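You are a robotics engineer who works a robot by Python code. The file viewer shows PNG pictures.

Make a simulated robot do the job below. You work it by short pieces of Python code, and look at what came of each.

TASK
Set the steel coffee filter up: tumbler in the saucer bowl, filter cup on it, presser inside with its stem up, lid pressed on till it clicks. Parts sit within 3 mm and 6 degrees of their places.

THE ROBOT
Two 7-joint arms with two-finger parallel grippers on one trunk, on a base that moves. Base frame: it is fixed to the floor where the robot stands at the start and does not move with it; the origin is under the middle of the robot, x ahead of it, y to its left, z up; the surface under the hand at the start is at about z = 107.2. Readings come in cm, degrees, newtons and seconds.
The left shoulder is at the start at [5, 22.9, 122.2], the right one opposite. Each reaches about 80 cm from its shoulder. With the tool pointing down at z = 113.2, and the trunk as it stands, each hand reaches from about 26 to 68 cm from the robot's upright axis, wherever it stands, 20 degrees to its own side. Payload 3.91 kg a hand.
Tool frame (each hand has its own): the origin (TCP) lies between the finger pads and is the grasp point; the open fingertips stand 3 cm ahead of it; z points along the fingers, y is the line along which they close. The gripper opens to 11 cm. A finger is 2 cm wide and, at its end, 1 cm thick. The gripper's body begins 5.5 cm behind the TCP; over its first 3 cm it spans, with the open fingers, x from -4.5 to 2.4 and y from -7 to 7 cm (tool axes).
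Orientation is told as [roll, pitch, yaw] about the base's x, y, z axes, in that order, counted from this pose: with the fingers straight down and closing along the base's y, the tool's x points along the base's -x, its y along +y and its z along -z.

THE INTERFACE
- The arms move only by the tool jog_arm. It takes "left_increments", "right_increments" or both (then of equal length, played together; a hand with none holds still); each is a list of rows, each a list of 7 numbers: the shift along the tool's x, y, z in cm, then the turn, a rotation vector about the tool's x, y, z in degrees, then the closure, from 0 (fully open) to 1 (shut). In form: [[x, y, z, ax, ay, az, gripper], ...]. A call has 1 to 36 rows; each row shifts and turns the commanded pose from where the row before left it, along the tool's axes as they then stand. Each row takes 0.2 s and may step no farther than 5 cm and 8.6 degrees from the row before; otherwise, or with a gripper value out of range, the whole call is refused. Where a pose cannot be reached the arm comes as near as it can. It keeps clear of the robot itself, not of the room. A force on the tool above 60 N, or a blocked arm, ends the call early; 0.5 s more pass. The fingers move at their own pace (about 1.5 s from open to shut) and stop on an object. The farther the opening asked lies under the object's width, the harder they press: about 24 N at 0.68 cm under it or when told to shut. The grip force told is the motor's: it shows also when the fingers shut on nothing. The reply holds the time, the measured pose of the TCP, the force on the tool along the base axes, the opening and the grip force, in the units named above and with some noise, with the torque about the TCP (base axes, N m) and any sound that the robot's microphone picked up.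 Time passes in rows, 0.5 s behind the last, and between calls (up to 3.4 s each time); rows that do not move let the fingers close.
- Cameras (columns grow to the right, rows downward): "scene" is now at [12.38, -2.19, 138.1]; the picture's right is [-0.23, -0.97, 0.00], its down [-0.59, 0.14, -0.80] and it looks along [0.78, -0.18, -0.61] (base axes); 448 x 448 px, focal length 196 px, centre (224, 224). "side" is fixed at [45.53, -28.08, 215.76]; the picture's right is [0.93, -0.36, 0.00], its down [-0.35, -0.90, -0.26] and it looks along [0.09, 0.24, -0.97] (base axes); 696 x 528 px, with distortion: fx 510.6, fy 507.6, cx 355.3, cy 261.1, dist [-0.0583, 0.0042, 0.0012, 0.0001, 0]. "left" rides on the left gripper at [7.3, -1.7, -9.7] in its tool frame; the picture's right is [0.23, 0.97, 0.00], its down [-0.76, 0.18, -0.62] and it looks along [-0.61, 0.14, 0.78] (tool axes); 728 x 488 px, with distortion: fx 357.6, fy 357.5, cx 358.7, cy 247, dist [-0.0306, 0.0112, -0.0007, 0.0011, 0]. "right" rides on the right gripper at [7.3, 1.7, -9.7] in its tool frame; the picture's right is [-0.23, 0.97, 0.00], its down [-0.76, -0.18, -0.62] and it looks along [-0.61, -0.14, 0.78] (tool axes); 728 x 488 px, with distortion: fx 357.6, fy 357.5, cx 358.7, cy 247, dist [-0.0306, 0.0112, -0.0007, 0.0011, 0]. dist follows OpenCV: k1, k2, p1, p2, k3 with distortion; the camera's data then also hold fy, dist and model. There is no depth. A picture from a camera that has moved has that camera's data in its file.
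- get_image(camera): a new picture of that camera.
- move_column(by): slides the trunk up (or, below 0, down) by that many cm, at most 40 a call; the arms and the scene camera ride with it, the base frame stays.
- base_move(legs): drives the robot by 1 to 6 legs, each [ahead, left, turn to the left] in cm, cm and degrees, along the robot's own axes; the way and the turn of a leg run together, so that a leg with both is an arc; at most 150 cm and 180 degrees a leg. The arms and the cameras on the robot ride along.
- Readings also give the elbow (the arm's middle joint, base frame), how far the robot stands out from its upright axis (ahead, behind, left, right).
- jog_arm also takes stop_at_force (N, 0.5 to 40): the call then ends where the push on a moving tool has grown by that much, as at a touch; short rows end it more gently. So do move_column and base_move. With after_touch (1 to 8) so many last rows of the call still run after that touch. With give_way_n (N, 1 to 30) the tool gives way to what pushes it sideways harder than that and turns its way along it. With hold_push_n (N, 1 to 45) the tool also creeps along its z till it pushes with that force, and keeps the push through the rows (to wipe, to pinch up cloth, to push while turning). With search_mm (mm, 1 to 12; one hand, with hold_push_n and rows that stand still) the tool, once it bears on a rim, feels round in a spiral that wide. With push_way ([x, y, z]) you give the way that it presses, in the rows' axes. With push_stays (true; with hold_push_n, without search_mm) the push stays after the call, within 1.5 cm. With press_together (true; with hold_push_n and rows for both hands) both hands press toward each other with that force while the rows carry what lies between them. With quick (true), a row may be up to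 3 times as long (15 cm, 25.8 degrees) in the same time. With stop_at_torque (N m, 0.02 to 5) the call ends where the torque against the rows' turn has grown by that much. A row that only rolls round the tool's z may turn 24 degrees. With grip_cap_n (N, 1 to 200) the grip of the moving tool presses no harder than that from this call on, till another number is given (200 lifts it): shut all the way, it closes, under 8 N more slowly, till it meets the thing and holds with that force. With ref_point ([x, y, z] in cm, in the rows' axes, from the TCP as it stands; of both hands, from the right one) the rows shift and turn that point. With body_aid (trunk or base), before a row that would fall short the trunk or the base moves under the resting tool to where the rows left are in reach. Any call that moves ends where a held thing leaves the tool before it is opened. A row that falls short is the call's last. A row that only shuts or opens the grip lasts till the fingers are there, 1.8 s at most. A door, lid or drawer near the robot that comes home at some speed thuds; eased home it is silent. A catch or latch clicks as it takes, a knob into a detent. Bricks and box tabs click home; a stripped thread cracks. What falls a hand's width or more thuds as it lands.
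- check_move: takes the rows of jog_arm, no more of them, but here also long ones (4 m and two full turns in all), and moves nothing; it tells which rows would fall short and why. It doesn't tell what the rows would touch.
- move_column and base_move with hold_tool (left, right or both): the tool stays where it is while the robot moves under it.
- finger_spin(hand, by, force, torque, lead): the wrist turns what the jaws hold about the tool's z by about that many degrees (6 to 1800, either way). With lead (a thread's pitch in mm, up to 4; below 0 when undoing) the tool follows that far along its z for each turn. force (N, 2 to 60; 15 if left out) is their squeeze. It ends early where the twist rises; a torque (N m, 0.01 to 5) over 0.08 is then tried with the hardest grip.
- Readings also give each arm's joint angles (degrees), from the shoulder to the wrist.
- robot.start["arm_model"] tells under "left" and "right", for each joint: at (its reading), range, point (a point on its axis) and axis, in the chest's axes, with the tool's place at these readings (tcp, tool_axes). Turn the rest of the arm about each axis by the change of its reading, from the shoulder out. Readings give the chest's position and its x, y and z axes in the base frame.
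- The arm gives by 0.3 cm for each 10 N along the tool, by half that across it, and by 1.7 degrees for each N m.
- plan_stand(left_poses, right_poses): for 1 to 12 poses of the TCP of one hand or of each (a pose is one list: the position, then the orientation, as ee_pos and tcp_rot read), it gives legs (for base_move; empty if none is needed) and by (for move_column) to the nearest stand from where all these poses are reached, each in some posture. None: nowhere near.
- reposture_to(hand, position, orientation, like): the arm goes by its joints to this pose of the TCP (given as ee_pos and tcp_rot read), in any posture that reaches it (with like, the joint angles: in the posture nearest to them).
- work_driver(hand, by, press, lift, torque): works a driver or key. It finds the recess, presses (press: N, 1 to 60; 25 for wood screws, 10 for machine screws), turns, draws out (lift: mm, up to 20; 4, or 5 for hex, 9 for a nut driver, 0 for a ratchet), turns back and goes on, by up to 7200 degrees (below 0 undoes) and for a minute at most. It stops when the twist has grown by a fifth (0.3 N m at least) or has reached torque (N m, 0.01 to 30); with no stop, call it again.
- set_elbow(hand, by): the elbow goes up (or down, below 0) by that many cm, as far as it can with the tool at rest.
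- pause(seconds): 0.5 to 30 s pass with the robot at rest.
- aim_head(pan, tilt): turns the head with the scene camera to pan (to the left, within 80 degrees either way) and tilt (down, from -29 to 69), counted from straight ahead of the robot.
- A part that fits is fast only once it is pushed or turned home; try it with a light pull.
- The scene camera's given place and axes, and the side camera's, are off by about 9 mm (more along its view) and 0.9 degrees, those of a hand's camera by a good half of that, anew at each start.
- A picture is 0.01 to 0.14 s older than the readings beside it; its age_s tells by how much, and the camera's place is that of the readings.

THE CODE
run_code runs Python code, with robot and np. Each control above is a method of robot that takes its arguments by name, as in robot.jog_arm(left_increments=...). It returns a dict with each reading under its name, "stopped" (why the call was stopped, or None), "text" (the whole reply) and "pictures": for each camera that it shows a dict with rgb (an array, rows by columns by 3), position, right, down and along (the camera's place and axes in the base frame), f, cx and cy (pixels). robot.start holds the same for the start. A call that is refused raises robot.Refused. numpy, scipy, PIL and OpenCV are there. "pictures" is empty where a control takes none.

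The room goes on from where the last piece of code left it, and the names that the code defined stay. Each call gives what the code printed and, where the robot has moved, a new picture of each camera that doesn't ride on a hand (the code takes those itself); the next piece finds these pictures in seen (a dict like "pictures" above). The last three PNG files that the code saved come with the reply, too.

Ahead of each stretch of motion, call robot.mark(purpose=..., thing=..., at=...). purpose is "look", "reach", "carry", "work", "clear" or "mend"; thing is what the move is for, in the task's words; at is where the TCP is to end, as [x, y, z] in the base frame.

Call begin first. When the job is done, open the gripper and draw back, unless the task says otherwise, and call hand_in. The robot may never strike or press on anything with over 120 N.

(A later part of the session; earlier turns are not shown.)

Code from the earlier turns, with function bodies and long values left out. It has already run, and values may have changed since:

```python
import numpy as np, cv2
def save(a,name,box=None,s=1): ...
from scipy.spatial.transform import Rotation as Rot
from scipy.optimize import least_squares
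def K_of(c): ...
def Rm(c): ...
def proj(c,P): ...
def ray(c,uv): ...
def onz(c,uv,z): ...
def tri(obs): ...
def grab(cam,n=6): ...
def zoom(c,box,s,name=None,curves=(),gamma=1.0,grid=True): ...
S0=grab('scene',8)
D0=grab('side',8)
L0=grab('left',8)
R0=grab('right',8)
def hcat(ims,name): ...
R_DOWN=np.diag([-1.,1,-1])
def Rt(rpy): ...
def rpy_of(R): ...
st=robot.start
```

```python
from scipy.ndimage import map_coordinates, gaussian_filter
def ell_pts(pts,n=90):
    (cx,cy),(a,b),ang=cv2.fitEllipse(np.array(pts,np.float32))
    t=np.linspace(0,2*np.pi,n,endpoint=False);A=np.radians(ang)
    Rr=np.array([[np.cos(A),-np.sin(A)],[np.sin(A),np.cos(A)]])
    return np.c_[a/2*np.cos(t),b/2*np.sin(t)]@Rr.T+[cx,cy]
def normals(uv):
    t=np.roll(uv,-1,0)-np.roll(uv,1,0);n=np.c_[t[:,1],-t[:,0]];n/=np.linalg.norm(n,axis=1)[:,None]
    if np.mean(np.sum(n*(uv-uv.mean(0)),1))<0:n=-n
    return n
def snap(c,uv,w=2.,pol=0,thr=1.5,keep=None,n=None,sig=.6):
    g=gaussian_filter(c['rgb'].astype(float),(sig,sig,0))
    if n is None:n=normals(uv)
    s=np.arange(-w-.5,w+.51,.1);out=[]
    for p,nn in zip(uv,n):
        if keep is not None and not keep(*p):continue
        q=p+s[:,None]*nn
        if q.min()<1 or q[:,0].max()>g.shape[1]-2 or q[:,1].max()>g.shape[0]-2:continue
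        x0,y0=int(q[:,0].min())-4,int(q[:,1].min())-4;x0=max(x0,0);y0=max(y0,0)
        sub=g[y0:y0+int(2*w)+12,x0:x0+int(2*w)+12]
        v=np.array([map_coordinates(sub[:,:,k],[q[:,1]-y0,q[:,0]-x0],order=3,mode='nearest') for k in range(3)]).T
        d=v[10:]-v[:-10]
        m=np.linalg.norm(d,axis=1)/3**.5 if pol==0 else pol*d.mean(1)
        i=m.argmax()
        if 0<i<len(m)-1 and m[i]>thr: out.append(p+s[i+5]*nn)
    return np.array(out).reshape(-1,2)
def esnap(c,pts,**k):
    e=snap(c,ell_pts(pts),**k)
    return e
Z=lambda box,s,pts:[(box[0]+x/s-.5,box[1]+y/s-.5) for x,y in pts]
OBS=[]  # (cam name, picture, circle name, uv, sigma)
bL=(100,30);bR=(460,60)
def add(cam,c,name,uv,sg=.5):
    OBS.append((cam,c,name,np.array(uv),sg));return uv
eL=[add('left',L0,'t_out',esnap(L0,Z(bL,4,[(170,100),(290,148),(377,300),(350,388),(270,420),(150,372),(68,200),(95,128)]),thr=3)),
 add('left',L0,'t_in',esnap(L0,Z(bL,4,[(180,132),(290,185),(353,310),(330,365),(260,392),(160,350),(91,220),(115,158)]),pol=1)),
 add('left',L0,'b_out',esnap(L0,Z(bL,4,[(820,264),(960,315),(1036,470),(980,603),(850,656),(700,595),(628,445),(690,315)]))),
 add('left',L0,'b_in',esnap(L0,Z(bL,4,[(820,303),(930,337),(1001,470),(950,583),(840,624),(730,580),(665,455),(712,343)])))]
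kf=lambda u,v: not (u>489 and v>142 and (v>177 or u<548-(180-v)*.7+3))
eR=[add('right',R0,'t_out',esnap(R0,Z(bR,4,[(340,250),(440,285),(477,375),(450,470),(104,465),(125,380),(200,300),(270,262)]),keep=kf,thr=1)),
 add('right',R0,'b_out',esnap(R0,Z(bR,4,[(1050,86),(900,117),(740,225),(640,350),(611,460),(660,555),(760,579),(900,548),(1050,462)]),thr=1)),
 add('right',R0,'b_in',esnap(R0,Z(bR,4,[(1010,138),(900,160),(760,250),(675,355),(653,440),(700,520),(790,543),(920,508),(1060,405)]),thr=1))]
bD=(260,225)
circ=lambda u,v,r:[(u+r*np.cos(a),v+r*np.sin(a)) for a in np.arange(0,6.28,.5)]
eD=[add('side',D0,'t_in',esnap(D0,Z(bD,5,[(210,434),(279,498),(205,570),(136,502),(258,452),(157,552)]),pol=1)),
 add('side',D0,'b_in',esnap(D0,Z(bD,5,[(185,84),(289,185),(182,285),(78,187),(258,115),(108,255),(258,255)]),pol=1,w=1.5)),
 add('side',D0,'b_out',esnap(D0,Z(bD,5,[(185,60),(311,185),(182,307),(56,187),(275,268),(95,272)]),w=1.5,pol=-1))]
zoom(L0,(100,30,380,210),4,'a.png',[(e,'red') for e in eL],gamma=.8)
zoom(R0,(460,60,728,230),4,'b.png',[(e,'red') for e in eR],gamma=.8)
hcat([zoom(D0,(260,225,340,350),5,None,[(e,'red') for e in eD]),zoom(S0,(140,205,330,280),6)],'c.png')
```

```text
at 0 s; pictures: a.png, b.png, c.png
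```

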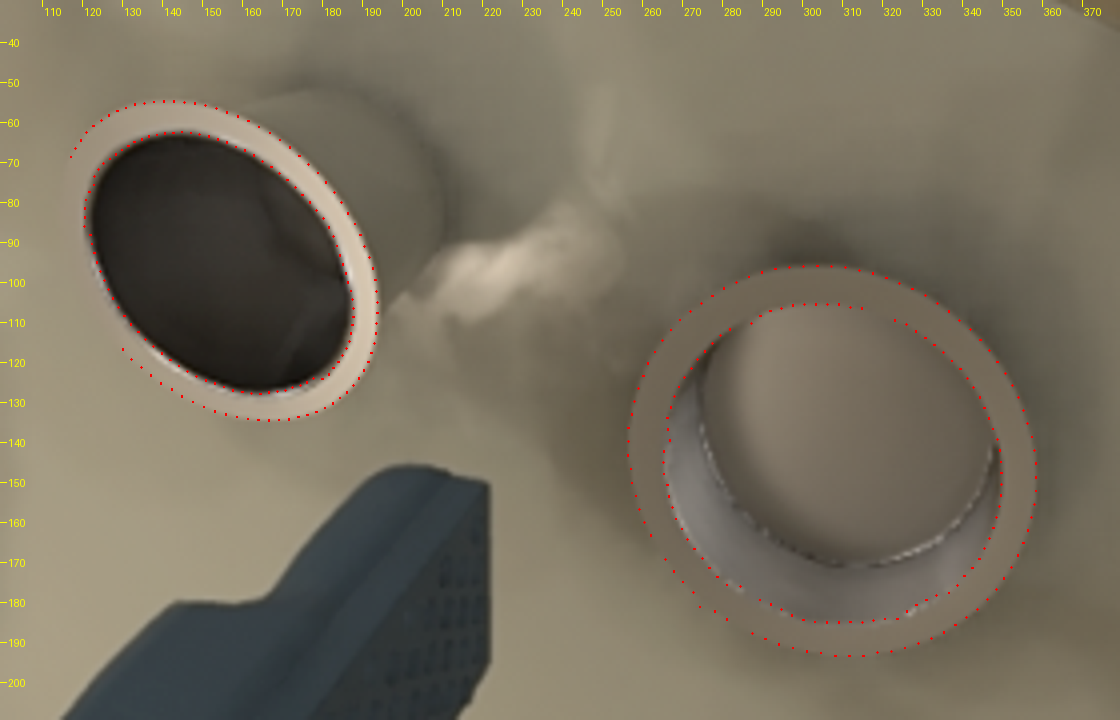

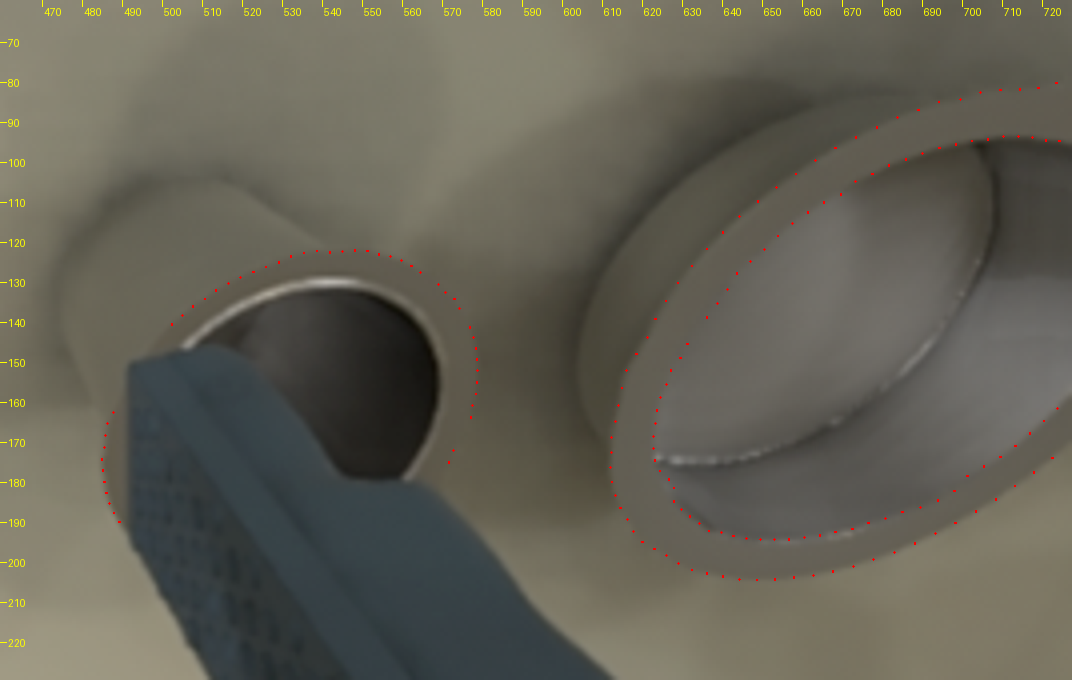

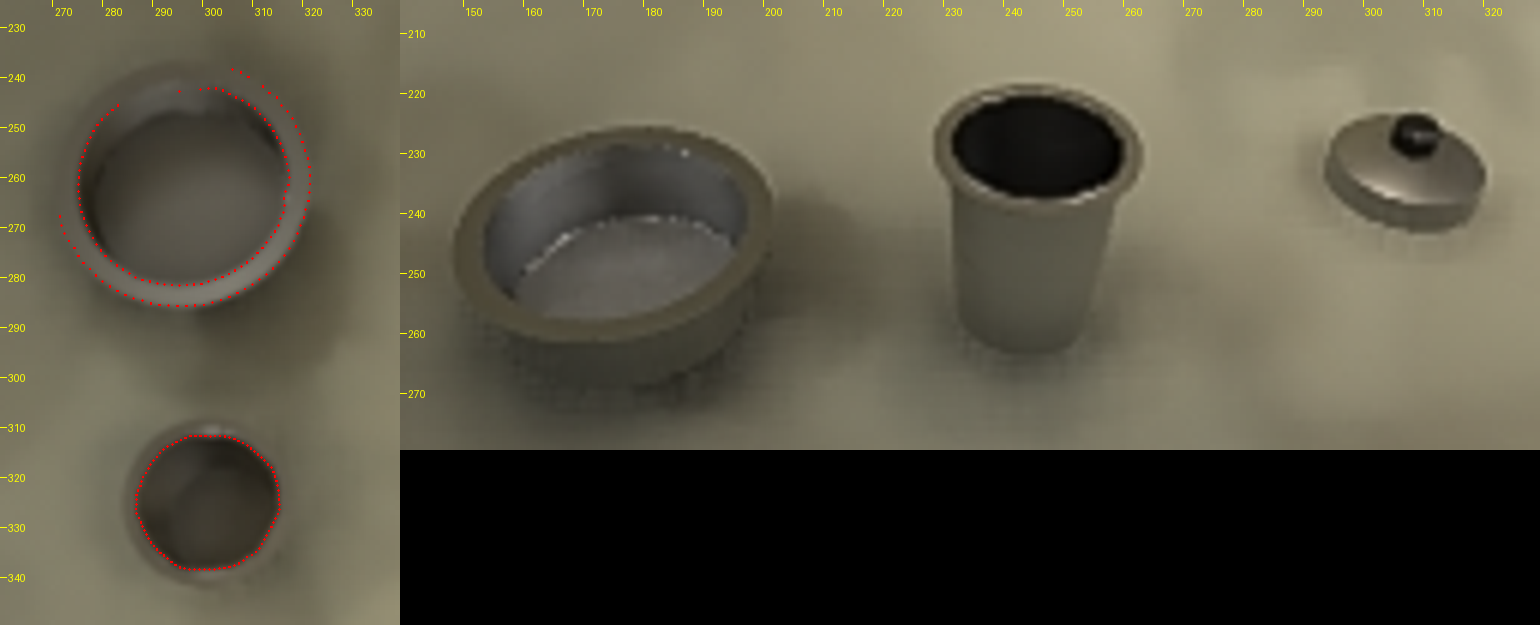

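```python
bS=(140-400/6,205)
add('scene',S0,'t_in',esnap(S0,Z(bS,6,[(1030,95),(1100,115),(1124,155),(1050,199),(985,184),(951,142),(975,107)]),pol=1,w=1))
add('scene',S0,'b_out',esnap(S0,Z(bS,6,[(640,125),(730,146),(774,205),(720,293),(590,344),(490,320),(452,255),(520,160)]),w=1,keep=lambda u,v:v<245))
# lid
add('right',R0,'l_top',esnap(R0,Z((290,160),7,[(270,133),(160,163),(95,230),(78,300),(130,412),(285,476),(420,425),(480,300),(400,175)]),w=1.5,keep=lambda u,v:u<345 or v>205))
add('right',R0,'l_bot',esnap(R0,Z((290,160),7,[(280,82),(170,112),(105,185),(400,120),(465,200),(285,420),(130,360),(430,360)]),w=1.5,keep=lambda u,v:v<184,pol=1))
bl=(0-560/7,30)
add('left',L0,'l_top',np.array(Z(bl,7,[(565,95),(650,124),(740,187),(820,275),(866,370),(866,455),(600,440),(680,492),(760,520)])))
add('left',L0,'l_bot',np.array(Z(bl,7,[(620,68),(720,104),(820,180),(900,280),(936,380),(922,460)])))
add('side',D0,'l_top',esnap(D0,circ(348,401.5,14.6),w=1.5,pol=-1))
add('side',D0,'p_disc',esnap(D0,circ(449,363.7,10.6),w=1,pol=-1))
add('side',D0,'c_in',esnap(D0,Z((525,190),10,[(365,115),(450,148),(493,235),(460,312),(390,338),(300,303),(259,215),(290,142)]),w=1,pol=1))
PTS=[('side',D0,'l_knob',(347.6,401.4),.4),('scene',S0,'l_knob',(309,225.7),.6),('right',R0,'l_knob',(328.4,212.5),.7),
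('side',D0,'p_knob',(453.6,362.3),.4),('scene',S0,'p_knob',(272.7,177.8),.5),('left',L0,'p_knob',(47,260.5),.7),
('scene',S0,'p_disc',(270.7,192.2),.4),('left',L0,'p_disc',(70.7,239.3),.7),
('scene',S0,'c_in',(195.6,148.5),.4),('side',D0,'c_fl',(553.3,219.7),.5),('scene',S0,'c_fl',(196.5,160.2),.4)]
add('scene',S0,'t_bot',np.array(Z(bS,6,[(960,320),(985,344),(1025,353),(1060,346),(1080,328)])),.7)
add('left',L0,'t_bot',np.array(Z(bL,4,[(315,90),(370,105),(420,155),(443,215)])),.8)
add('right',R0,'t_bot',np.array(Z(bR,4,[(200,176),(140,180),(85,230),(60,300)])),.8)
add('right',R0,'b_bot',np.array(Z(bR,4,[(860,95),(780,118),(690,175),(620,255),(580,350)])),.8)
add('left',L0,'b_floor',np.array(Z(bL,4,[(700,420),(725,490),(780,545),(860,566),(940,543),(985,480)])),.6)
add('right',R0,'b_floor',np.array(Z(bR,4,[(665,459),(750,456),(835,423),(910,367),(962,294),(996,210)])),.6)
add('side',D0,'c_fl',np.array(Z((525,190),10,[(250,157),(170,188),(124,290),(175,408),(300,456),(400,418),(438,360)])),.6)
add('scene',S0,'c_bot',np.array(Z((180,138),16,[(200,418),(235,431),(280,433),(320,429),(355,412)])),.5)
# parameters: name -> [value, prior mean, prior sigma]
PR={}
def par(n,v,s=50): PR[n]=[v,v,s]
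for cam,(a,b) in dict(left=(.35,.35),right=(.35,.35),scene=(.7,.6),side=(.7,.6)).items():
    for i in range(3): par(f'{cam}_t{i}',0,a*(1.5 if i==2 else 1));par(f'{cam}_r{i}',0,b)
for o,(x,y) in dict(t=(40,-12),b=(44,2),l=(43,-29),p=(66,-30),c=(101,-9)).items(): par(o+'x',x);par(o+'y',y)
CIR={}
for n,(z,r) in dict(t_out=(115,3.3),t_in=(115,2.8),t_bot=(107.2,2.4),b_out=(111,5.3),b_in=(111,4.4),b_bot=(107.2,4.2),b_floor=(107.4,4),l_top=(108.5,3),l_bot=(107.2,3),l_knob=(110.3,.8),p_disc=(107.4,2.2),p_knob=(112.2,.5),c_in=(113,2.6),c_fl=(108,3.6),c_bot=(107.2,2.6)).items():
    par(n+'_z',z,.15 if z<107.5 else 50);par(n+'_r',r,1)
    CIR[n]=(lambda V,c,n=n:(V[n[0]+'x'],V[n[0]+'y'],V[n+'_z'],V[n+'_r']))
par('tipz',3,.15);par('tipw',1,.05);par('tipy',0,.05)
MOUNT={h:(np.array([7.3,s*1.7,-9.75]),None) for h,s in (('left',-1),('right',1))}
def mount(h):
    s=1 if h=='right' else -1
    t=np.array([7.3,s*1.7,-9.75])
    M=np.array([[-s*.2277,.9737,0],[-.7612,-s*.1783,-.6234],[-.6072,-s*.1417,.7819]])
    return dict(R0,position=t,right=M[0],down=M[1],along=M[2])
def corr(cam,c,V=None):
    V=V or VAL
    M=Rm(c);t=np.array([V[f'{cam}_t{i}'] for i in range(3)]);r=np.radians([V[f'{cam}_r{i}'] for i in range(3)])
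    M2=Rot.from_rotvec(r).as_matrix()@M
    return dict(c,position=np.array(c['position'])+M.T@t,right=M2[0],down=M2[1],along=M2[2])
FING=[('left',11.0,[(1,-1,(222,150)),(-1,-1,(222,195)),(1,1,(505.8,209.8)),(-1,1,(485.5,247))]),
      ('right',11.0,[(1,-1,(219,207.8)),(-1,-1,(238.5,242.5)),(1,1,(491.5,150.3)),(-1,1,(491.5,194))])]
def cres(c,uv,x,y,z,r):
    f=lambda u:np.linalg.norm(onz(c,u,z)[:,:2]-[x,y],axis=1)-r
    f0=f(uv);g=np.hypot(f(uv+[.5,0])-f0,f(uv+[0,.5])-f0)*2
    return f0/g
EXTRA=[]
def resid(x,names,rep=False):
    V=dict(zip(names,x));out=[[(V[n]-PR[n][1])/PR[n][2] for n in names]]
    for cam,c,n,uv,sg in OBS:
        e=cres(corr(cam,c,V),uv,*CIR[n](V,c)); 
        if rep:print(cam,n,len(uv),'rms %.2f'%np.sqrt(np.mean(e**2)),end=' | ')
        e=e/sg; e=np.sign(e)*np.sqrt(2*4*(np.sqrt(1+e**2/4)-1))
        out.append(e*min(1,(10/len(uv))**.5))
    for cam,c,n,uv,sg in PTS:
        e=proj(corr(cam,c,V),CIR[n](V,c)[:3])[0]-uv;out.append(e/sg)
        if rep:print(cam,n,e.round(1),end=' | ')
    for cam,gap,l in FING:
        c=corr(cam,mount(cam),V)
        e=proj(c,[[a*V['tipw'],b*(gap/2+V['tipy']),V['tipz']] for a,b,_ in l])-[u for _,_,u in l];out.append(e.ravel()/.8)
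        if rep:print('\nfing',cam,e.round(1).ravel())
    for f in EXTRA: out.append(np.atleast_1d(f(V)))
    return np.concatenate(out)
def solve(rep=True,show=None):
    global VAL,SD
    names=list(PR);s=least_squares(resid,[PR[n][0] for n in names],args=(names,),method='lm')
    VAL=dict(zip(names,s.x));SD=dict(zip(names,np.sqrt(np.diag(np.linalg.inv(s.jac.T@s.jac)))))
    for n in names:PR[n][0]=VAL[n]
    if rep:resid(s.x,names,True)
    print('cost',s.cost);print(', '.join(f'{n}={VAL[n]:.2f}({SD[n]:.2f})' for n in names if show is None or n.startswith(show)))
solve()
```

```text
left t_out 73 rms 0.26 | left t_in 90 rms 0.54 | left b_out 88 rms 0.26 | left b_in 86 rms 0.53 | right t_out 48 rms 0.33 | right b_out 61 rms 0.41 | right b_in 66 rms 0.58 | side t_in 90 rms 0.30 | side b_in 80 rms 0.28 | side b_out 58 rms 0.18 | scene t_in 89 rms 0.28 | scene b_out 47 rms 0.20 | right l_top 75 rms 0.35 | right l_bot 30 rms 0.24 | left l_top 9 rms 0.92 | left l_bot 6 rms 0.30 | side l_top 75 rms 0.31 | side p_disc 87 rms 0.14 | side c_in 90 rms 0.08 | scene t_bot 5 rms 0.29 | left t_bot 4 rms 0.89 | right t_bot 4 rms 1.20 | right b_bot 5 rms 0.58 | left b_floor 6 rms 0.47 | right b_floor 6 rms 0.51 | side c_fl 7 rms 0.21 | scene c_bot 5 rms 0.06 | side l_knob [0.2 0.1] | scene l_knob [-0.1  0.1] | right l_knob [0.  0.1] | side p_knob [-0.1  0.1] | scene p_knob [0.1 0.3] | left p_knob [0.3 0.6] | scene p_disc [-0.2 -0.3] | left p_disc [ 0.2 -0.6] | scene c_in [-0.  -0.1] | side c_fl [-0.3  0.2] | scene c_fl [0.  0.1] | 
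fing left [ 0.2 -0.4  0.3 -0.1  0.1  0.3 -0.6 -0.4]

fing right [-0.3 -0.3 -0.2  0.2  0.2  0.3  0.4  0.4]
cost 66.46495276647173
left_t0=-0.17(0.04), left_r0=-0.19(0.15), left_t1=-0.31(0.08), left_r1=0.41(0.12), left_t2=0.69(0.11), left_r2=0.24(0.08), right_t0=0.29(0.04), right_r0=0.01(0.16), right_t1=-0.23(0.08), right_r1=0.19(0.13), right_t2=0.15(0.11), right_r2=0.21(0.09), scene_t0=0.20(0.15), scene_r0=-0.75(0.20), scene_t1=0.28(0.17), scene_r1=0.06(0.20), scene_t2=-0.05(0.18), scene_r2=0.29(0.19), side_t0=0.28(0.49), side_r0=0.65(0.25), side_t1=0.66(0.47), side_r1=-0.23(0.27), side_t2=-0.11(0.34), side_r2=0.61(0.13), tx=40.67(0.08), ty=-13.24(0.04), bx=43.99(0.10), by=0.53(0.05), lx=44.06(0.11), ly=-30.47(0.07), px=66.49(0.16), py=-30.86(0.10), cx=100.94(0.32), cy=-10.01(0.16), t_out_z=114.51(0.09), t_out_r=3.39(0.01), t_in_z=114.43(0.09), t_in_r=2.79(0.01), t_bot_z=107.16(0.12), t_bot_r=2.41(0.05), b_out_z=110.89(0.09), b_out_r=5.41(0.02), b_in_z=110.83(0.09), b_in_r=4.46(0.02), b_bot_z=107.32(0.13), b_bot_r=4.31(0.09), b_floor_z=107.43(0.10), b_floor_r=4.22(0.05), l_top_z=108.28(0.10), l_top_r=2.88(0.02), l_bot_z=107.16(0.11), l_bot_r=3.08(0.05), l_knob_z=109.80(0.14), l_knob_r=0.80(1.00), p_disc_z=107.46(0.11), p_disc_r=2.29(0.03), p_knob_z=112.38(0.13), p_knob_r=0.50(1.00), c_in_z=113.47(0.25), c_in_r=2.55(0.04), c_fl_z=108.31(0.26), c_fl_r=3.62(0.06), c_bot_z=107.19(0.14), c_bot_r=2.41(0.40), tipz=3.01(0.12), tipw=0.95(0.01), tipy=-0.00(0.04)
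at 0 s; pictures: none, as the robot has not moved
```

```python
AM=robot.start['arm_model']
def fk(h,q):
    m=AM[h];R=np.eye(3);t=np.zeros(3);pts=[]
    for i in range(7):
        p=np.array(m['point'][i]);a=np.array(m['axis'][i]);a=a/np.linalg.norm(a)
        pts.append(R@p+t)
        Ri=Rot.from_rotvec(a*np.radians(q[i]-m['at'][i])).as_matrix()
        t=R@(p-Ri@p)+t;R=R@Ri
    return R@np.array(m['tcp'])+t,R@np.array(m['tool_axes']).T,np.array(pts)
Rz=lambda a:Rot.from_euler('z',a,degrees=True).as_matrix()
def ik(h,p,rpy,base,q0=None):
    B=Rz(base[2]);o=np.array([base[0],base[1],base[3]])
    pc=B.T@(np.array(p)-o);Rc=B.T@Rt(rpy)
    rg=np.array(AM[h]['range']);q0=np.clip(np.array(AM[h]['at'] if q0 is None else q0),rg[:,0]+1,rg[:,1]-1)
    def f(q):
        a,R,_=fk(h,q);return np.r_[a-pc,20*Rot.from_matrix(R@Rc.T).as_rotvec(),(q-q0)*.003]
    s=least_squares(f,q0,bounds=(rg[:,0],rg[:,1]))
    return s.x.round(0),np.linalg.norm(s.fun[:6]).round(2),(B@fk(h,s.x)[2][3]+o).round(1)
b1=(0,0,19,122.2);b2=(7.5,0,60,122.2)
q=None
for n,p,o,b in [('tumb',[40.7,-13.2,115.5],[0,0,19],b1),('bowl',[44,.5,121],[0,0,19],b1),('bowl',[44,.5,116],[0,0,19],b1),
   ('pre',[65,-30,125],[0,-45,-20],b1),('cup pre',[97,-10,116],[0,-45,-3],b2),('cup',[101,-10,111.7],[0,-45,-3],b2),('cup40',[101,-10,111.7],[0,-40,-3],b2),
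   ('mid',[65,-30,125],[0,-45,-10],b1),('cup place',[44,.5,119],[0,-45,19],b1),('cup place',[44,.5,119],[0,-45,45],b1),('pres',[66.5,-30.9,114.3],[0,0,19],b1),('pres in',[44,.5,129],[0,0,19],b1),('lid',[44,-30.5,111.5],[0,0,19],b1)]:
    q,e,el=ik('right',p,o,b,q);print(n,q,e,el)
print(robot.plan_stand(right_poses=[[40.7,-13.2,115.5,0,0,19],[44,.5,121,0,0,19],[66.5,-30.9,114.3,0,0,19],[44,.5,119,0,-45,35]])['text'])
for t in (35,38,40,42):print(t,robot.plan_stand(right_poses=[[100.9,-10,111.7,0,-t,-3]])['text'])
```

```text
tumb [-21. 127.  35. 125. 123. -78.  49.] 0.0 [ 28.1 -40.  139.9]
bowl [-44. 147.  63. 101. 127. -86.  57.] 0.0 [ 35.4 -28.3 141.1]
bowl [-48. 146.  61. 106. 123. -79.  60.] 0.0 [ 36.6 -28.3 139.5]
pre [-33. 113.  48.  96.  71. -78.  63.] 0.0 [ 29.3 -43.8 132.6]
cup pre [-33.  87.  52.  62.  55. -67.  34.] 0.0 [ 57.3 -21.6 121.7]
cup [-51.  97.  47.  45.  74. -50.  31.] 0.0 [ 58.8 -18.  124.6]
cup40 [-56. 102.  49.  37.  85. -53.  24.] 0.0 [ 59.5 -15.9 125.5]
mid [-38. 107.  57.  97.  72. -76.  51.] 0.0 [ 28.8 -45.1 130. ]
cup place [-46. 137.  69. 135.  74. -75.  94.] 0.0 [ 35.3 -33.1 138.4]
cup place [-49. 123.  69. 135.  78. -58.  60.] 0.0 [ 33.8 -39.  133.9]
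pres [-66. 126.  68.  52. 102. -96.  -4.] 0.01 [ 37.3 -36.8 129.5]
pres in [ -54.  147.   88.   90.  122. -107.   62.] 0.03 [ 37.8 -27.3 138.2]
lid [ -63.   86.   80.  119.   97. -106.   26.] 0.0 [ 22.3 -49.4 121.8]
legs: [[15.0, 0.0, 0.0]]
by: 0.0
35 legs: None
by: None
38 legs: [[15.0, 7.5, 0.0], [0.0, 0.0, 90.0]]
by: -10.0
40 legs: [[15.0, 7.5, 0.0], [0.0, 0.0, 90.0]]
by: -10.0
42 legs: [[15.0, 7.5, 0.0], [0.0, 0.0, 90.0]]
by: -10.0
at 0 s; pictures: scene, side
```

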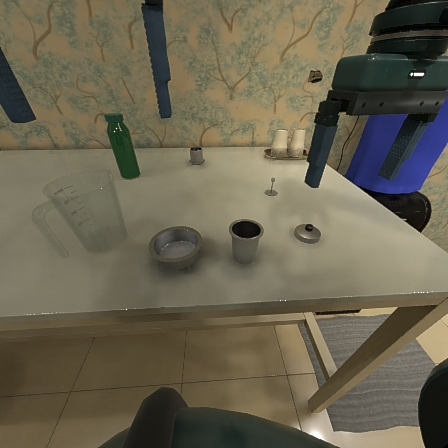

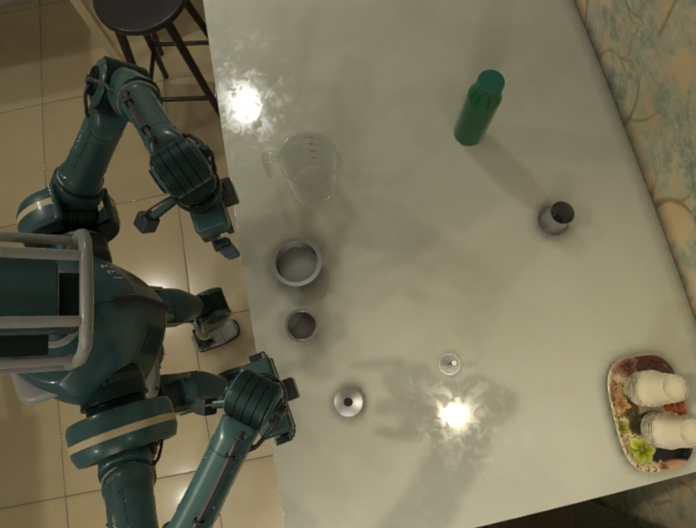

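```python
from scipy.spatial.transform import Slerp
LAST=robot.start;LOG=[]
def show(r):
    global LAST;LAST=r;LOG.append(r)
    print({k:r.get(k) for k in ['stopped','time','right_ee_pos','right_tcp_rot','right_force','right_moment','right_finger_gap','right_grasp_force','right_joint angles','right_elbow','robot x, y, heading','chest position']})
    known=set(robot.start.keys())
    for l in r['text'].split('\n'):
        if l.split(':')[0] not in known: print('  >',l)
    return r
robot.mark(purpose='reach',thing='tumbler',at=[40.7,-13.2,115.3])
r=show(robot.base_move(legs=[[0,0,19]]))
R1=grab('right',4);L1=grab('left',4)
print(R1['position'],Rt(r['right_tcp_rot']).T@(R1['position']-r['right_ee_pos']))
zoom(R1,(0,0,728,488),1.6,'a.png',gamma=.8);zoom(L1,(0,0,728,488),1.6,'b.png',gamma=.8)
```

```text
{'stopped': None, 'time': 1.6, 'right_ee_pos': [39.64, -12.83, 129.72], 'right_tcp_rot': [0.0, 0.0, 19.1], 'right_force': [-0.4, 0.1, -1.1], 'right_moment': [0.0, 0.0, 0.01], 'right_finger_gap': 11.01, 'right_grasp_force': 0.1, 'right_joint angles': [-11.2, 133.4, 43.4, 108.8, 139.0, -96.5, 43.3], 'right_elbow': [24.71, -38.38, 144.05], 'robot x, y, heading': [-0.01, -0.03, 19.1], 'chest position': [0.01, -0.04, 122.2]}
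[ 32.29 -13.65 139.47] [ 7.21369318  1.63019345 -9.75      ]
at 2 s; pictures: scene, side, a.png, b.png
```

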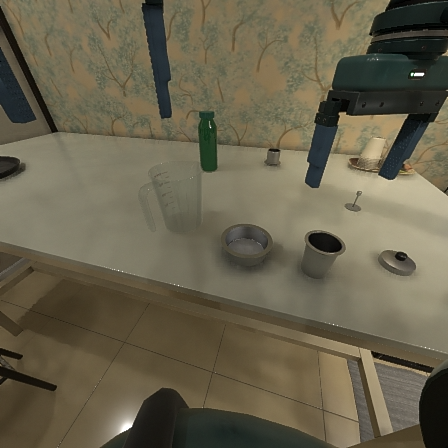

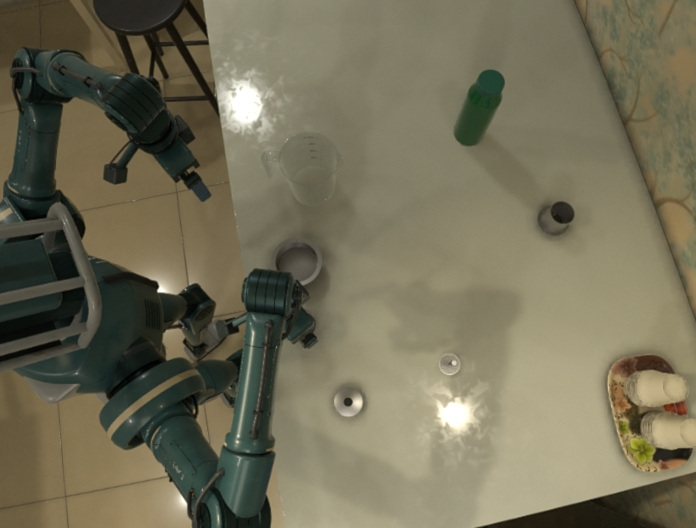

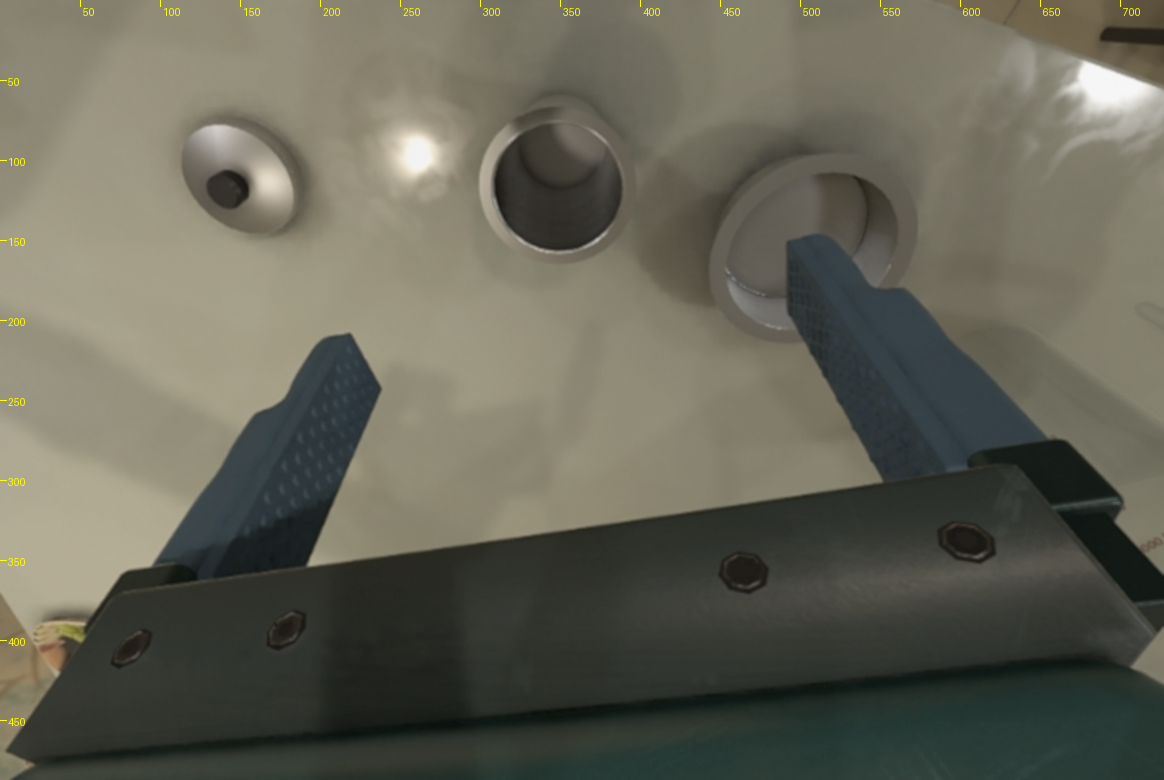

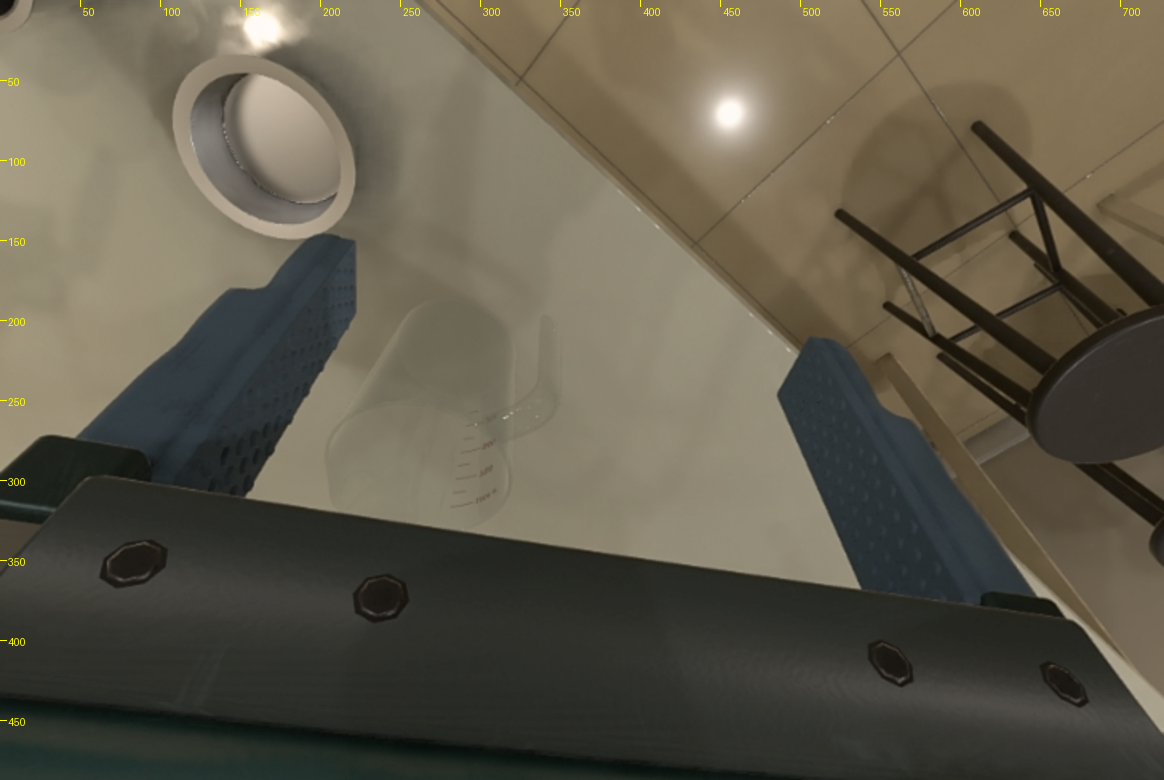

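```python
def cpts(x,y,z,r,n=90):
    t=np.linspace(0,2*np.pi,n,endpoint=False);return np.c_[x+r*np.cos(t),y+r*np.sin(t),np.full(n,z)]
def fmask(c,d=4):
    a=gaussian_filter(c['rgb'].astype(float),(1,1,0))
    m=((a[:,:,2]>a[:,:,0]*1.22)).astype(np.uint8)
    m=cv2.morphologyEx(m,cv2.MORPH_OPEN,np.ones((5,5),np.uint8))
    return cv2.dilate(m,np.ones((2*d+1,2*d+1),np.uint8))>0
def auto(cam,c,n,keep=None,sg=.5,store=True,**k):
    uv=proj(corr(cam,c),cpts(*CIR[n](VAL,c)));m=fmask(c)
    H,W=m.shape
    kk=lambda u,v: 0<=u<W-1 and 0<=v<H-1 and not m[int(v+.5),int(u+.5)] and (keep is None or keep(u,v))
    e=snap(c,uv,keep=kk,**k)
    if store and len(e)>3:add(cam,c,n,e,sg)
    return [(uv,'cyan'),(e,'red')]
cv_=auto('right',R1,'t_out',w=2.5)+auto('right',R1,'t_in',pol=1,w=2.5)+auto('right',R1,'b_out',w=2.5)+auto('right',R1,'b_in',w=2.5)+auto('right',R1,'l_top',w=2)
cl=auto('left',L1,'b_out',w=2.5)+auto('left',L1,'b_in',w=2.5)
S1=grab('scene',6)
cs=auto('scene',S1,'t_in',pol=1,w=1.5)
zoom(R1,(280,40,590,230),4,'a.png',cv_,.8)
hcat([zoom(R1,(100,55,200,160),5,None,cv_,.8),zoom(L1,(95,20,235,160),5,None,cl,.8)],'b.png')
hcat([zoom(S1,(258,140,290,172),16,curves=[(proj(corr('scene',S1),cpts(*CIR[n](VAL,S1))),'red') for n in('c_in','c_fl','c_bot')]),zoom(S1,(295,180,425,290),6,None,cs)],'c.png')
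solve(False)
```

```text
cost 121.01458700832912
left_t0=-0.09(0.03), left_r0=-0.18(0.09), left_t1=-0.28(0.07), left_r1=0.71(0.08), left_t2=0.72(0.08), left_r2=0.21(0.06), right_t0=0.39(0.03), right_r0=0.15(0.12), right_t1=-0.25(0.07), right_r1=0.50(0.08), right_t2=0.20(0.07), right_r2=0.19(0.04), scene_t0=0.01(0.13), scene_r0=-0.87(0.17), scene_t1=0.34(0.15), scene_r1=-0.33(0.17), scene_t2=0.16(0.10), scene_r2=0.35(0.12), side_t0=0.04(0.49), side_r0=0.63(0.25), side_t1=0.84(0.46), side_r1=-0.46(0.26), side_t2=-0.07(0.27), side_r2=0.31(0.11), tx=40.71(0.06), ty=-13.36(0.02), bx=44.17(0.07), by=0.42(0.03), lx=44.02(0.09), ly=-30.56(0.05), px=66.46(0.14), py=-31.10(0.08), cx=101.08(0.28), cy=-10.45(0.13), t_out_z=114.52(0.08), t_out_r=3.38(0.01), t_in_z=114.40(0.08), t_in_r=2.77(0.01), t_bot_z=107.18(0.12), t_bot_r=2.40(0.05), b_out_z=110.73(0.08), b_out_r=5.42(0.01), b_in_z=110.66(0.08), b_in_r=4.48(0.01), b_bot_z=107.28(0.13), b_bot_r=4.36(0.09), b_floor_z=107.30(0.10), b_floor_r=4.21(0.04), l_top_z=108.44(0.09), l_top_r=2.89(0.01), l_bot_z=107.25(0.10), l_bot_r=3.04(0.04), l_knob_z=109.92(0.13), l_knob_r=0.80(1.00), p_disc_z=107.53(0.11), p_disc_r=2.29(0.03), p_knob_z=112.46(0.12), p_knob_r=0.50(1.00), c_in_z=113.41(0.23), c_in_r=2.55(0.04), c_fl_z=108.26(0.24), c_fl_r=3.62(0.06), c_bot_z=107.18(0.14), c_bot_r=2.48(0.41), tipz=2.96(0.11), tipw=0.94(0.01), tipy=-0.04(0.03)
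at 2 s; pictures: a.png, b.png, c.png
```

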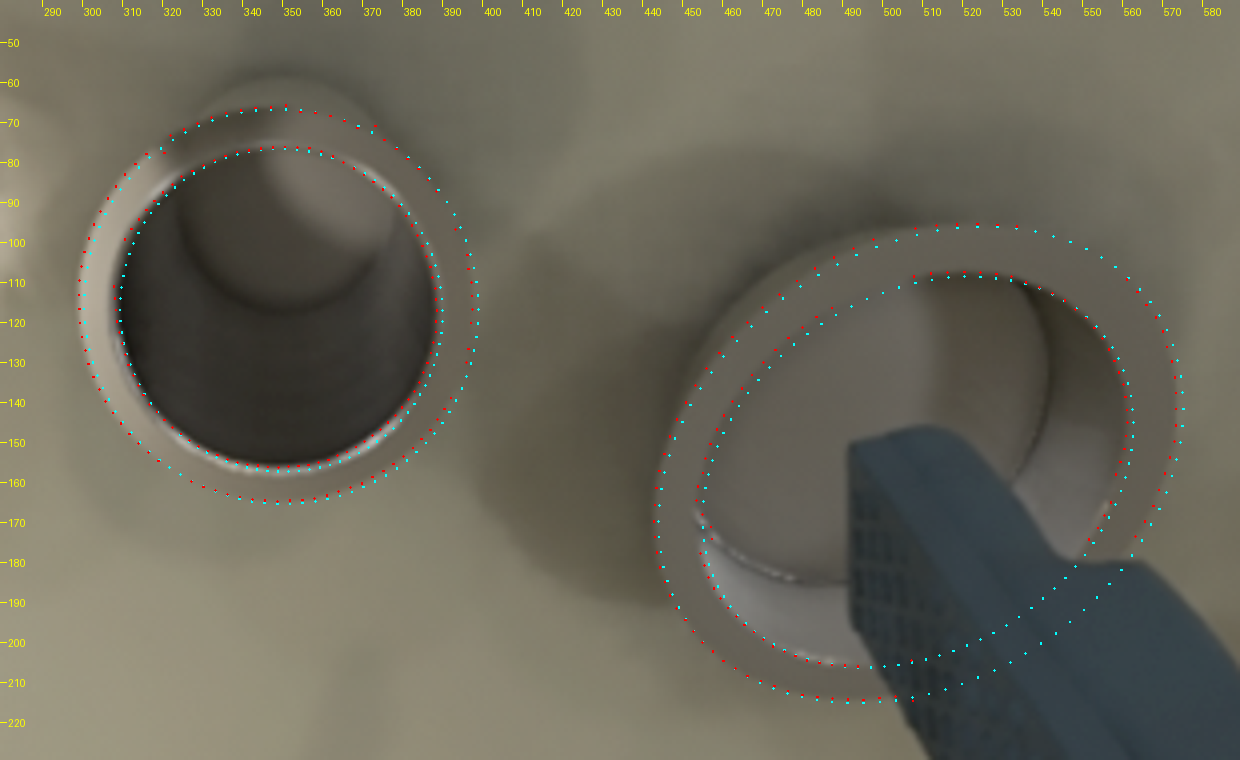

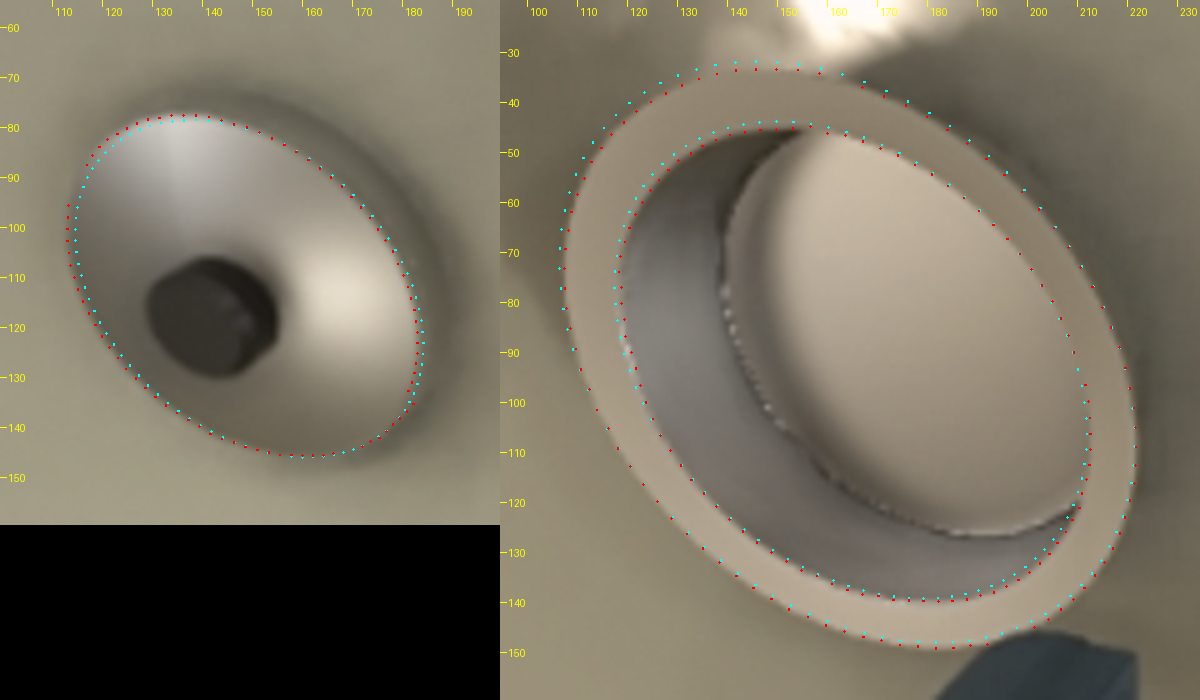

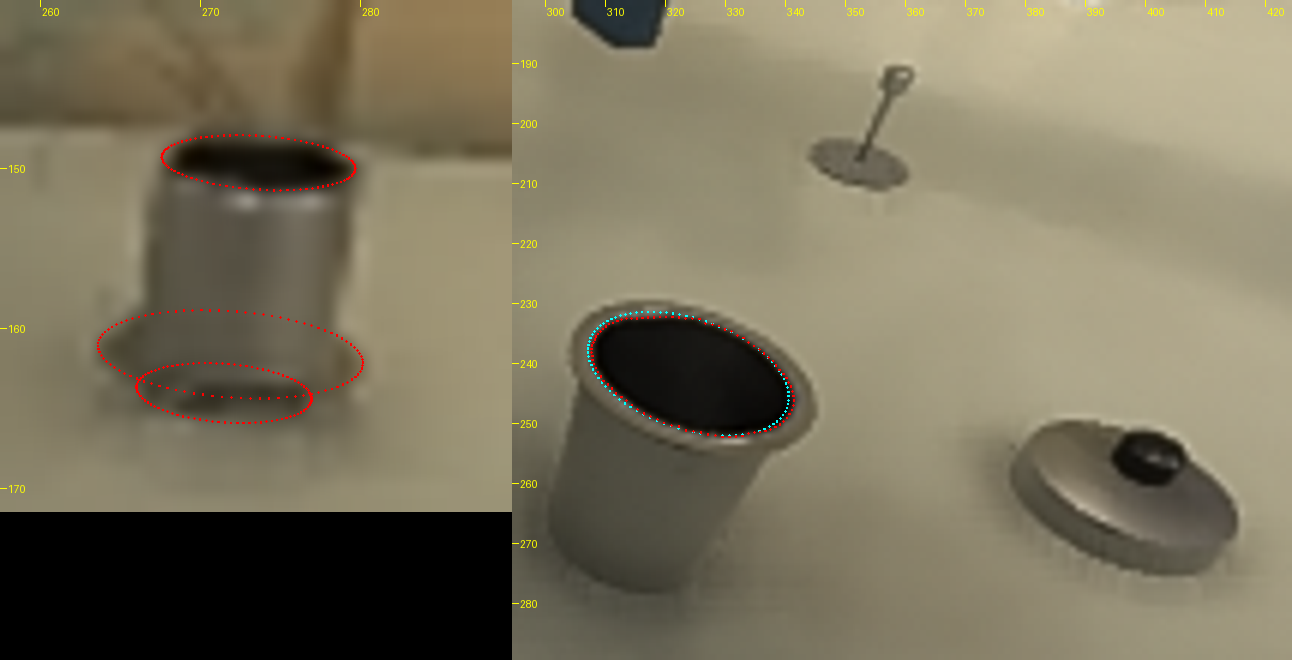

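```python
# per-picture pose noise in the fit
PID={}
def pid(cam,c):
    if cam=='side':return None
    k=(cam,)+tuple(np.round(c['position'],3))
    return PID.get(k)
def reg(cam,c):
    k=(cam,)+tuple(np.round(c['position'],3))
    if cam!='side' and k not in PID:
        PID[k]=f'n{len(PID)}'
        for i in range(3):par(f'{PID[k]}_t{i}',0,.04);par(f'{PID[k]}_r{i}',0,.07)
def corr(cam,c,V=None):
    V=V or VAL;n=pid(cam,c)
    M=Rm(c);t=np.array([V[f'{cam}_t{i}']+V.get(f'{n}_t{i}',0) for i in range(3)]);r=np.radians([V[f'{cam}_r{i}']+V.get(f'{n}_r{i}',0) for i in range(3)])
    M2=Rot.from_rotvec(r).as_matrix()@M
    return dict(c,position=np.array(c['position'])+M.T@t,right=M2[0],down=M2[1],along=M2[2])
def add(cam,c,name,uv,sg=.5):
    reg(cam,c);OBS.append((cam,c,name,np.array(uv),sg));return uv
for o in OBS:reg(o[0],o[1])
import time;t0=time.time()
solve(False,show=('right','t','b','l','p','c'));print(time.time()-t0)
G=lambda gap:float(np.clip(1-gap/11,0,1))
GRIP=0.
def path(wps,v=16.,w=32.,blend=4.,start=None,g0=None,nmin=3):
    """wps: list of (pos, rpy, grip); corners rounded, eased in and out"""
    p0,o0=start or (LAST['right_ee_pos'],LAST['right_tcp_rot'])
    P=[np.array(p0,float)]+[np.array(x[0],float) for x in wps];Rs=Rot.from_matrix([Rt(o0)]+[Rt(x[1]) for x in wps])
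    g=[GRIP if g0 is None else g0]+[x[2] for x in wps]
    d=[max(np.linalg.norm(P[i+1]-P[i]),np.degrees((Rs[i].inv()*Rs[i+1]).magnitude())*v/w,1e-3) for i in range(len(wps))]
    S=np.r_[0,np.cumsum(d)];P=np.array(P);sl=Slerp(S,Rs)
    lin=lambda s:np.array([np.interp(s,S,P[:,k]) for k in range(3)])
    def pos(s):
        for i in range(1,len(S)-1):
            b=min(blend,d[i-1]/2,d[i]/2)
            if abs(s-S[i])<b:
                t=(s-S[i]+b)/(2*b);return (1-t)**2*lin(S[i]-b)+2*t*(1-t)*P[i]+t*t*lin(S[i]+b)
        return lin(s)
    n=max(nmin,int(np.ceil(S[-1]/v/.2))+2)
    sp=np.minimum(1,np.minimum(np.arange(1,n+1),np.arange(n,0,-1))/3.);ss=np.minimum(np.cumsum(sp)/sp.sum()*S[-1],S[-1])
    rows=[];p=P[0];R=Rs[0]
    for s in ss:
        q=pos(s);Q=sl(s)
        rows.append([float(x) for x in np.r_[R.inv().apply(q-p),np.degrees((R.inv()*Q).as_rotvec()),np.interp(s,S,g)]]);p,R=q,Q
    return rows
def jog(rows,**k):
    global GRIP
    r=robot.jog_arm(right_increments=rows,**k);GRIP=rows[-1][6];return show(r)
robot.mark(purpose='reach',thing='tumbler',at=[VAL['tx'],VAL['ty'],115.3])
r=jog(path([([VAL['tx'],VAL['ty'],121],[0,0,19],G(9.2)),([VAL['tx'],VAL['ty'],115.3],[0,0,19],G(8.6))],v=14))
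R2=grab('right',4)
print(R2['position'],Rt(r['right_tcp_rot']).T@(R2['position']-r['right_ee_pos']))
cv_=auto('right',R2,'t_out',w=3,store=False)+auto('right',R2,'t_in',pol=1,w=3,store=False)
zoom(R2,(0,0,728,488),2,'a.png',cv_,gamma=.8)
```

```text
cost 85.95134202517546
left_t0=-0.16(0.04), left_r0=-0.34(0.15), left_t1=-0.25(0.08), left_r1=0.45(0.12), left_t2=0.66(0.10), left_r2=0.19(0.09), right_t0=0.29(0.04), right_r0=0.07(0.15), right_t1=-0.22(0.08), right_r1=0.20(0.12), right_t2=0.11(0.09), right_r2=0.14(0.09), tx=40.67(0.08), ty=-13.27(0.04), bx=44.01(0.09), by=0.51(0.05), lx=44.03(0.10), ly=-30.51(0.07), px=66.48(0.15), py=-30.92(0.10), cx=100.96(0.30), cy=-10.11(0.15), t_out_z=114.51(0.09), t_out_r=3.40(0.01), t_in_z=114.41(0.09), t_in_r=2.78(0.01), t_bot_z=107.17(0.12), t_bot_r=2.42(0.05), b_out_z=110.86(0.08), b_out_r=5.42(0.01), b_in_z=110.79(0.09), b_in_r=4.47(0.01), b_bot_z=107.31(0.13), b_bot_r=4.33(0.09), b_floor_z=107.40(0.10), b_floor_r=4.22(0.05), l_top_z=108.31(0.10), l_top_r=2.89(0.01), l_bot_z=107.18(0.10), l_bot_r=3.08(0.04), l_knob_z=109.82(0.14), l_knob_r=0.80(1.00), p_disc_z=107.45(0.11), p_disc_r=2.29(0.03), p_knob_z=112.36(0.13), p_knob_r=0.50(1.00), c_in_z=113.45(0.24), c_in_r=2.55(0.04), c_fl_z=108.29(0.26), c_fl_r=3.62(0.06), c_bot_z=107.19(0.14), c_bot_r=2.44(0.41), tipz=2.98(0.12), tipw=0.95(0.01), tipy=-0.00(0.04)
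7.313706159591675
{'stopped': None, 'time': 3.6, 'right_ee_pos': [40.65, -13.25, 117.0], 'right_tcp_rot': [-4.3, -1.0, 19.1], 'right_force': [0.9, -3.9, 44.4], 'right_moment': [-2.36, -0.77, -0.04], 'right_finger_gap': 8.83, 'right_grasp_force': 4.0, 'right_joint angles': [-18.9, 130.7, 34.5, 124.2, 123.6, -79.3, 49.6], 'right_elbow': [27.67, -38.95, 141.72], 'robot x, y, heading': [-0.01, -0.03, 19.1], 'chest position': [-0.27, 0.08, 122.32]}
  > right joints allow a turn about the tool's z of: [130.0, -230.0]
[ 32.92 -13.33 126.57] [ 7.1624965   1.71986163 -9.85316801]
at 4 s; pictures: scene, side, a.png
```

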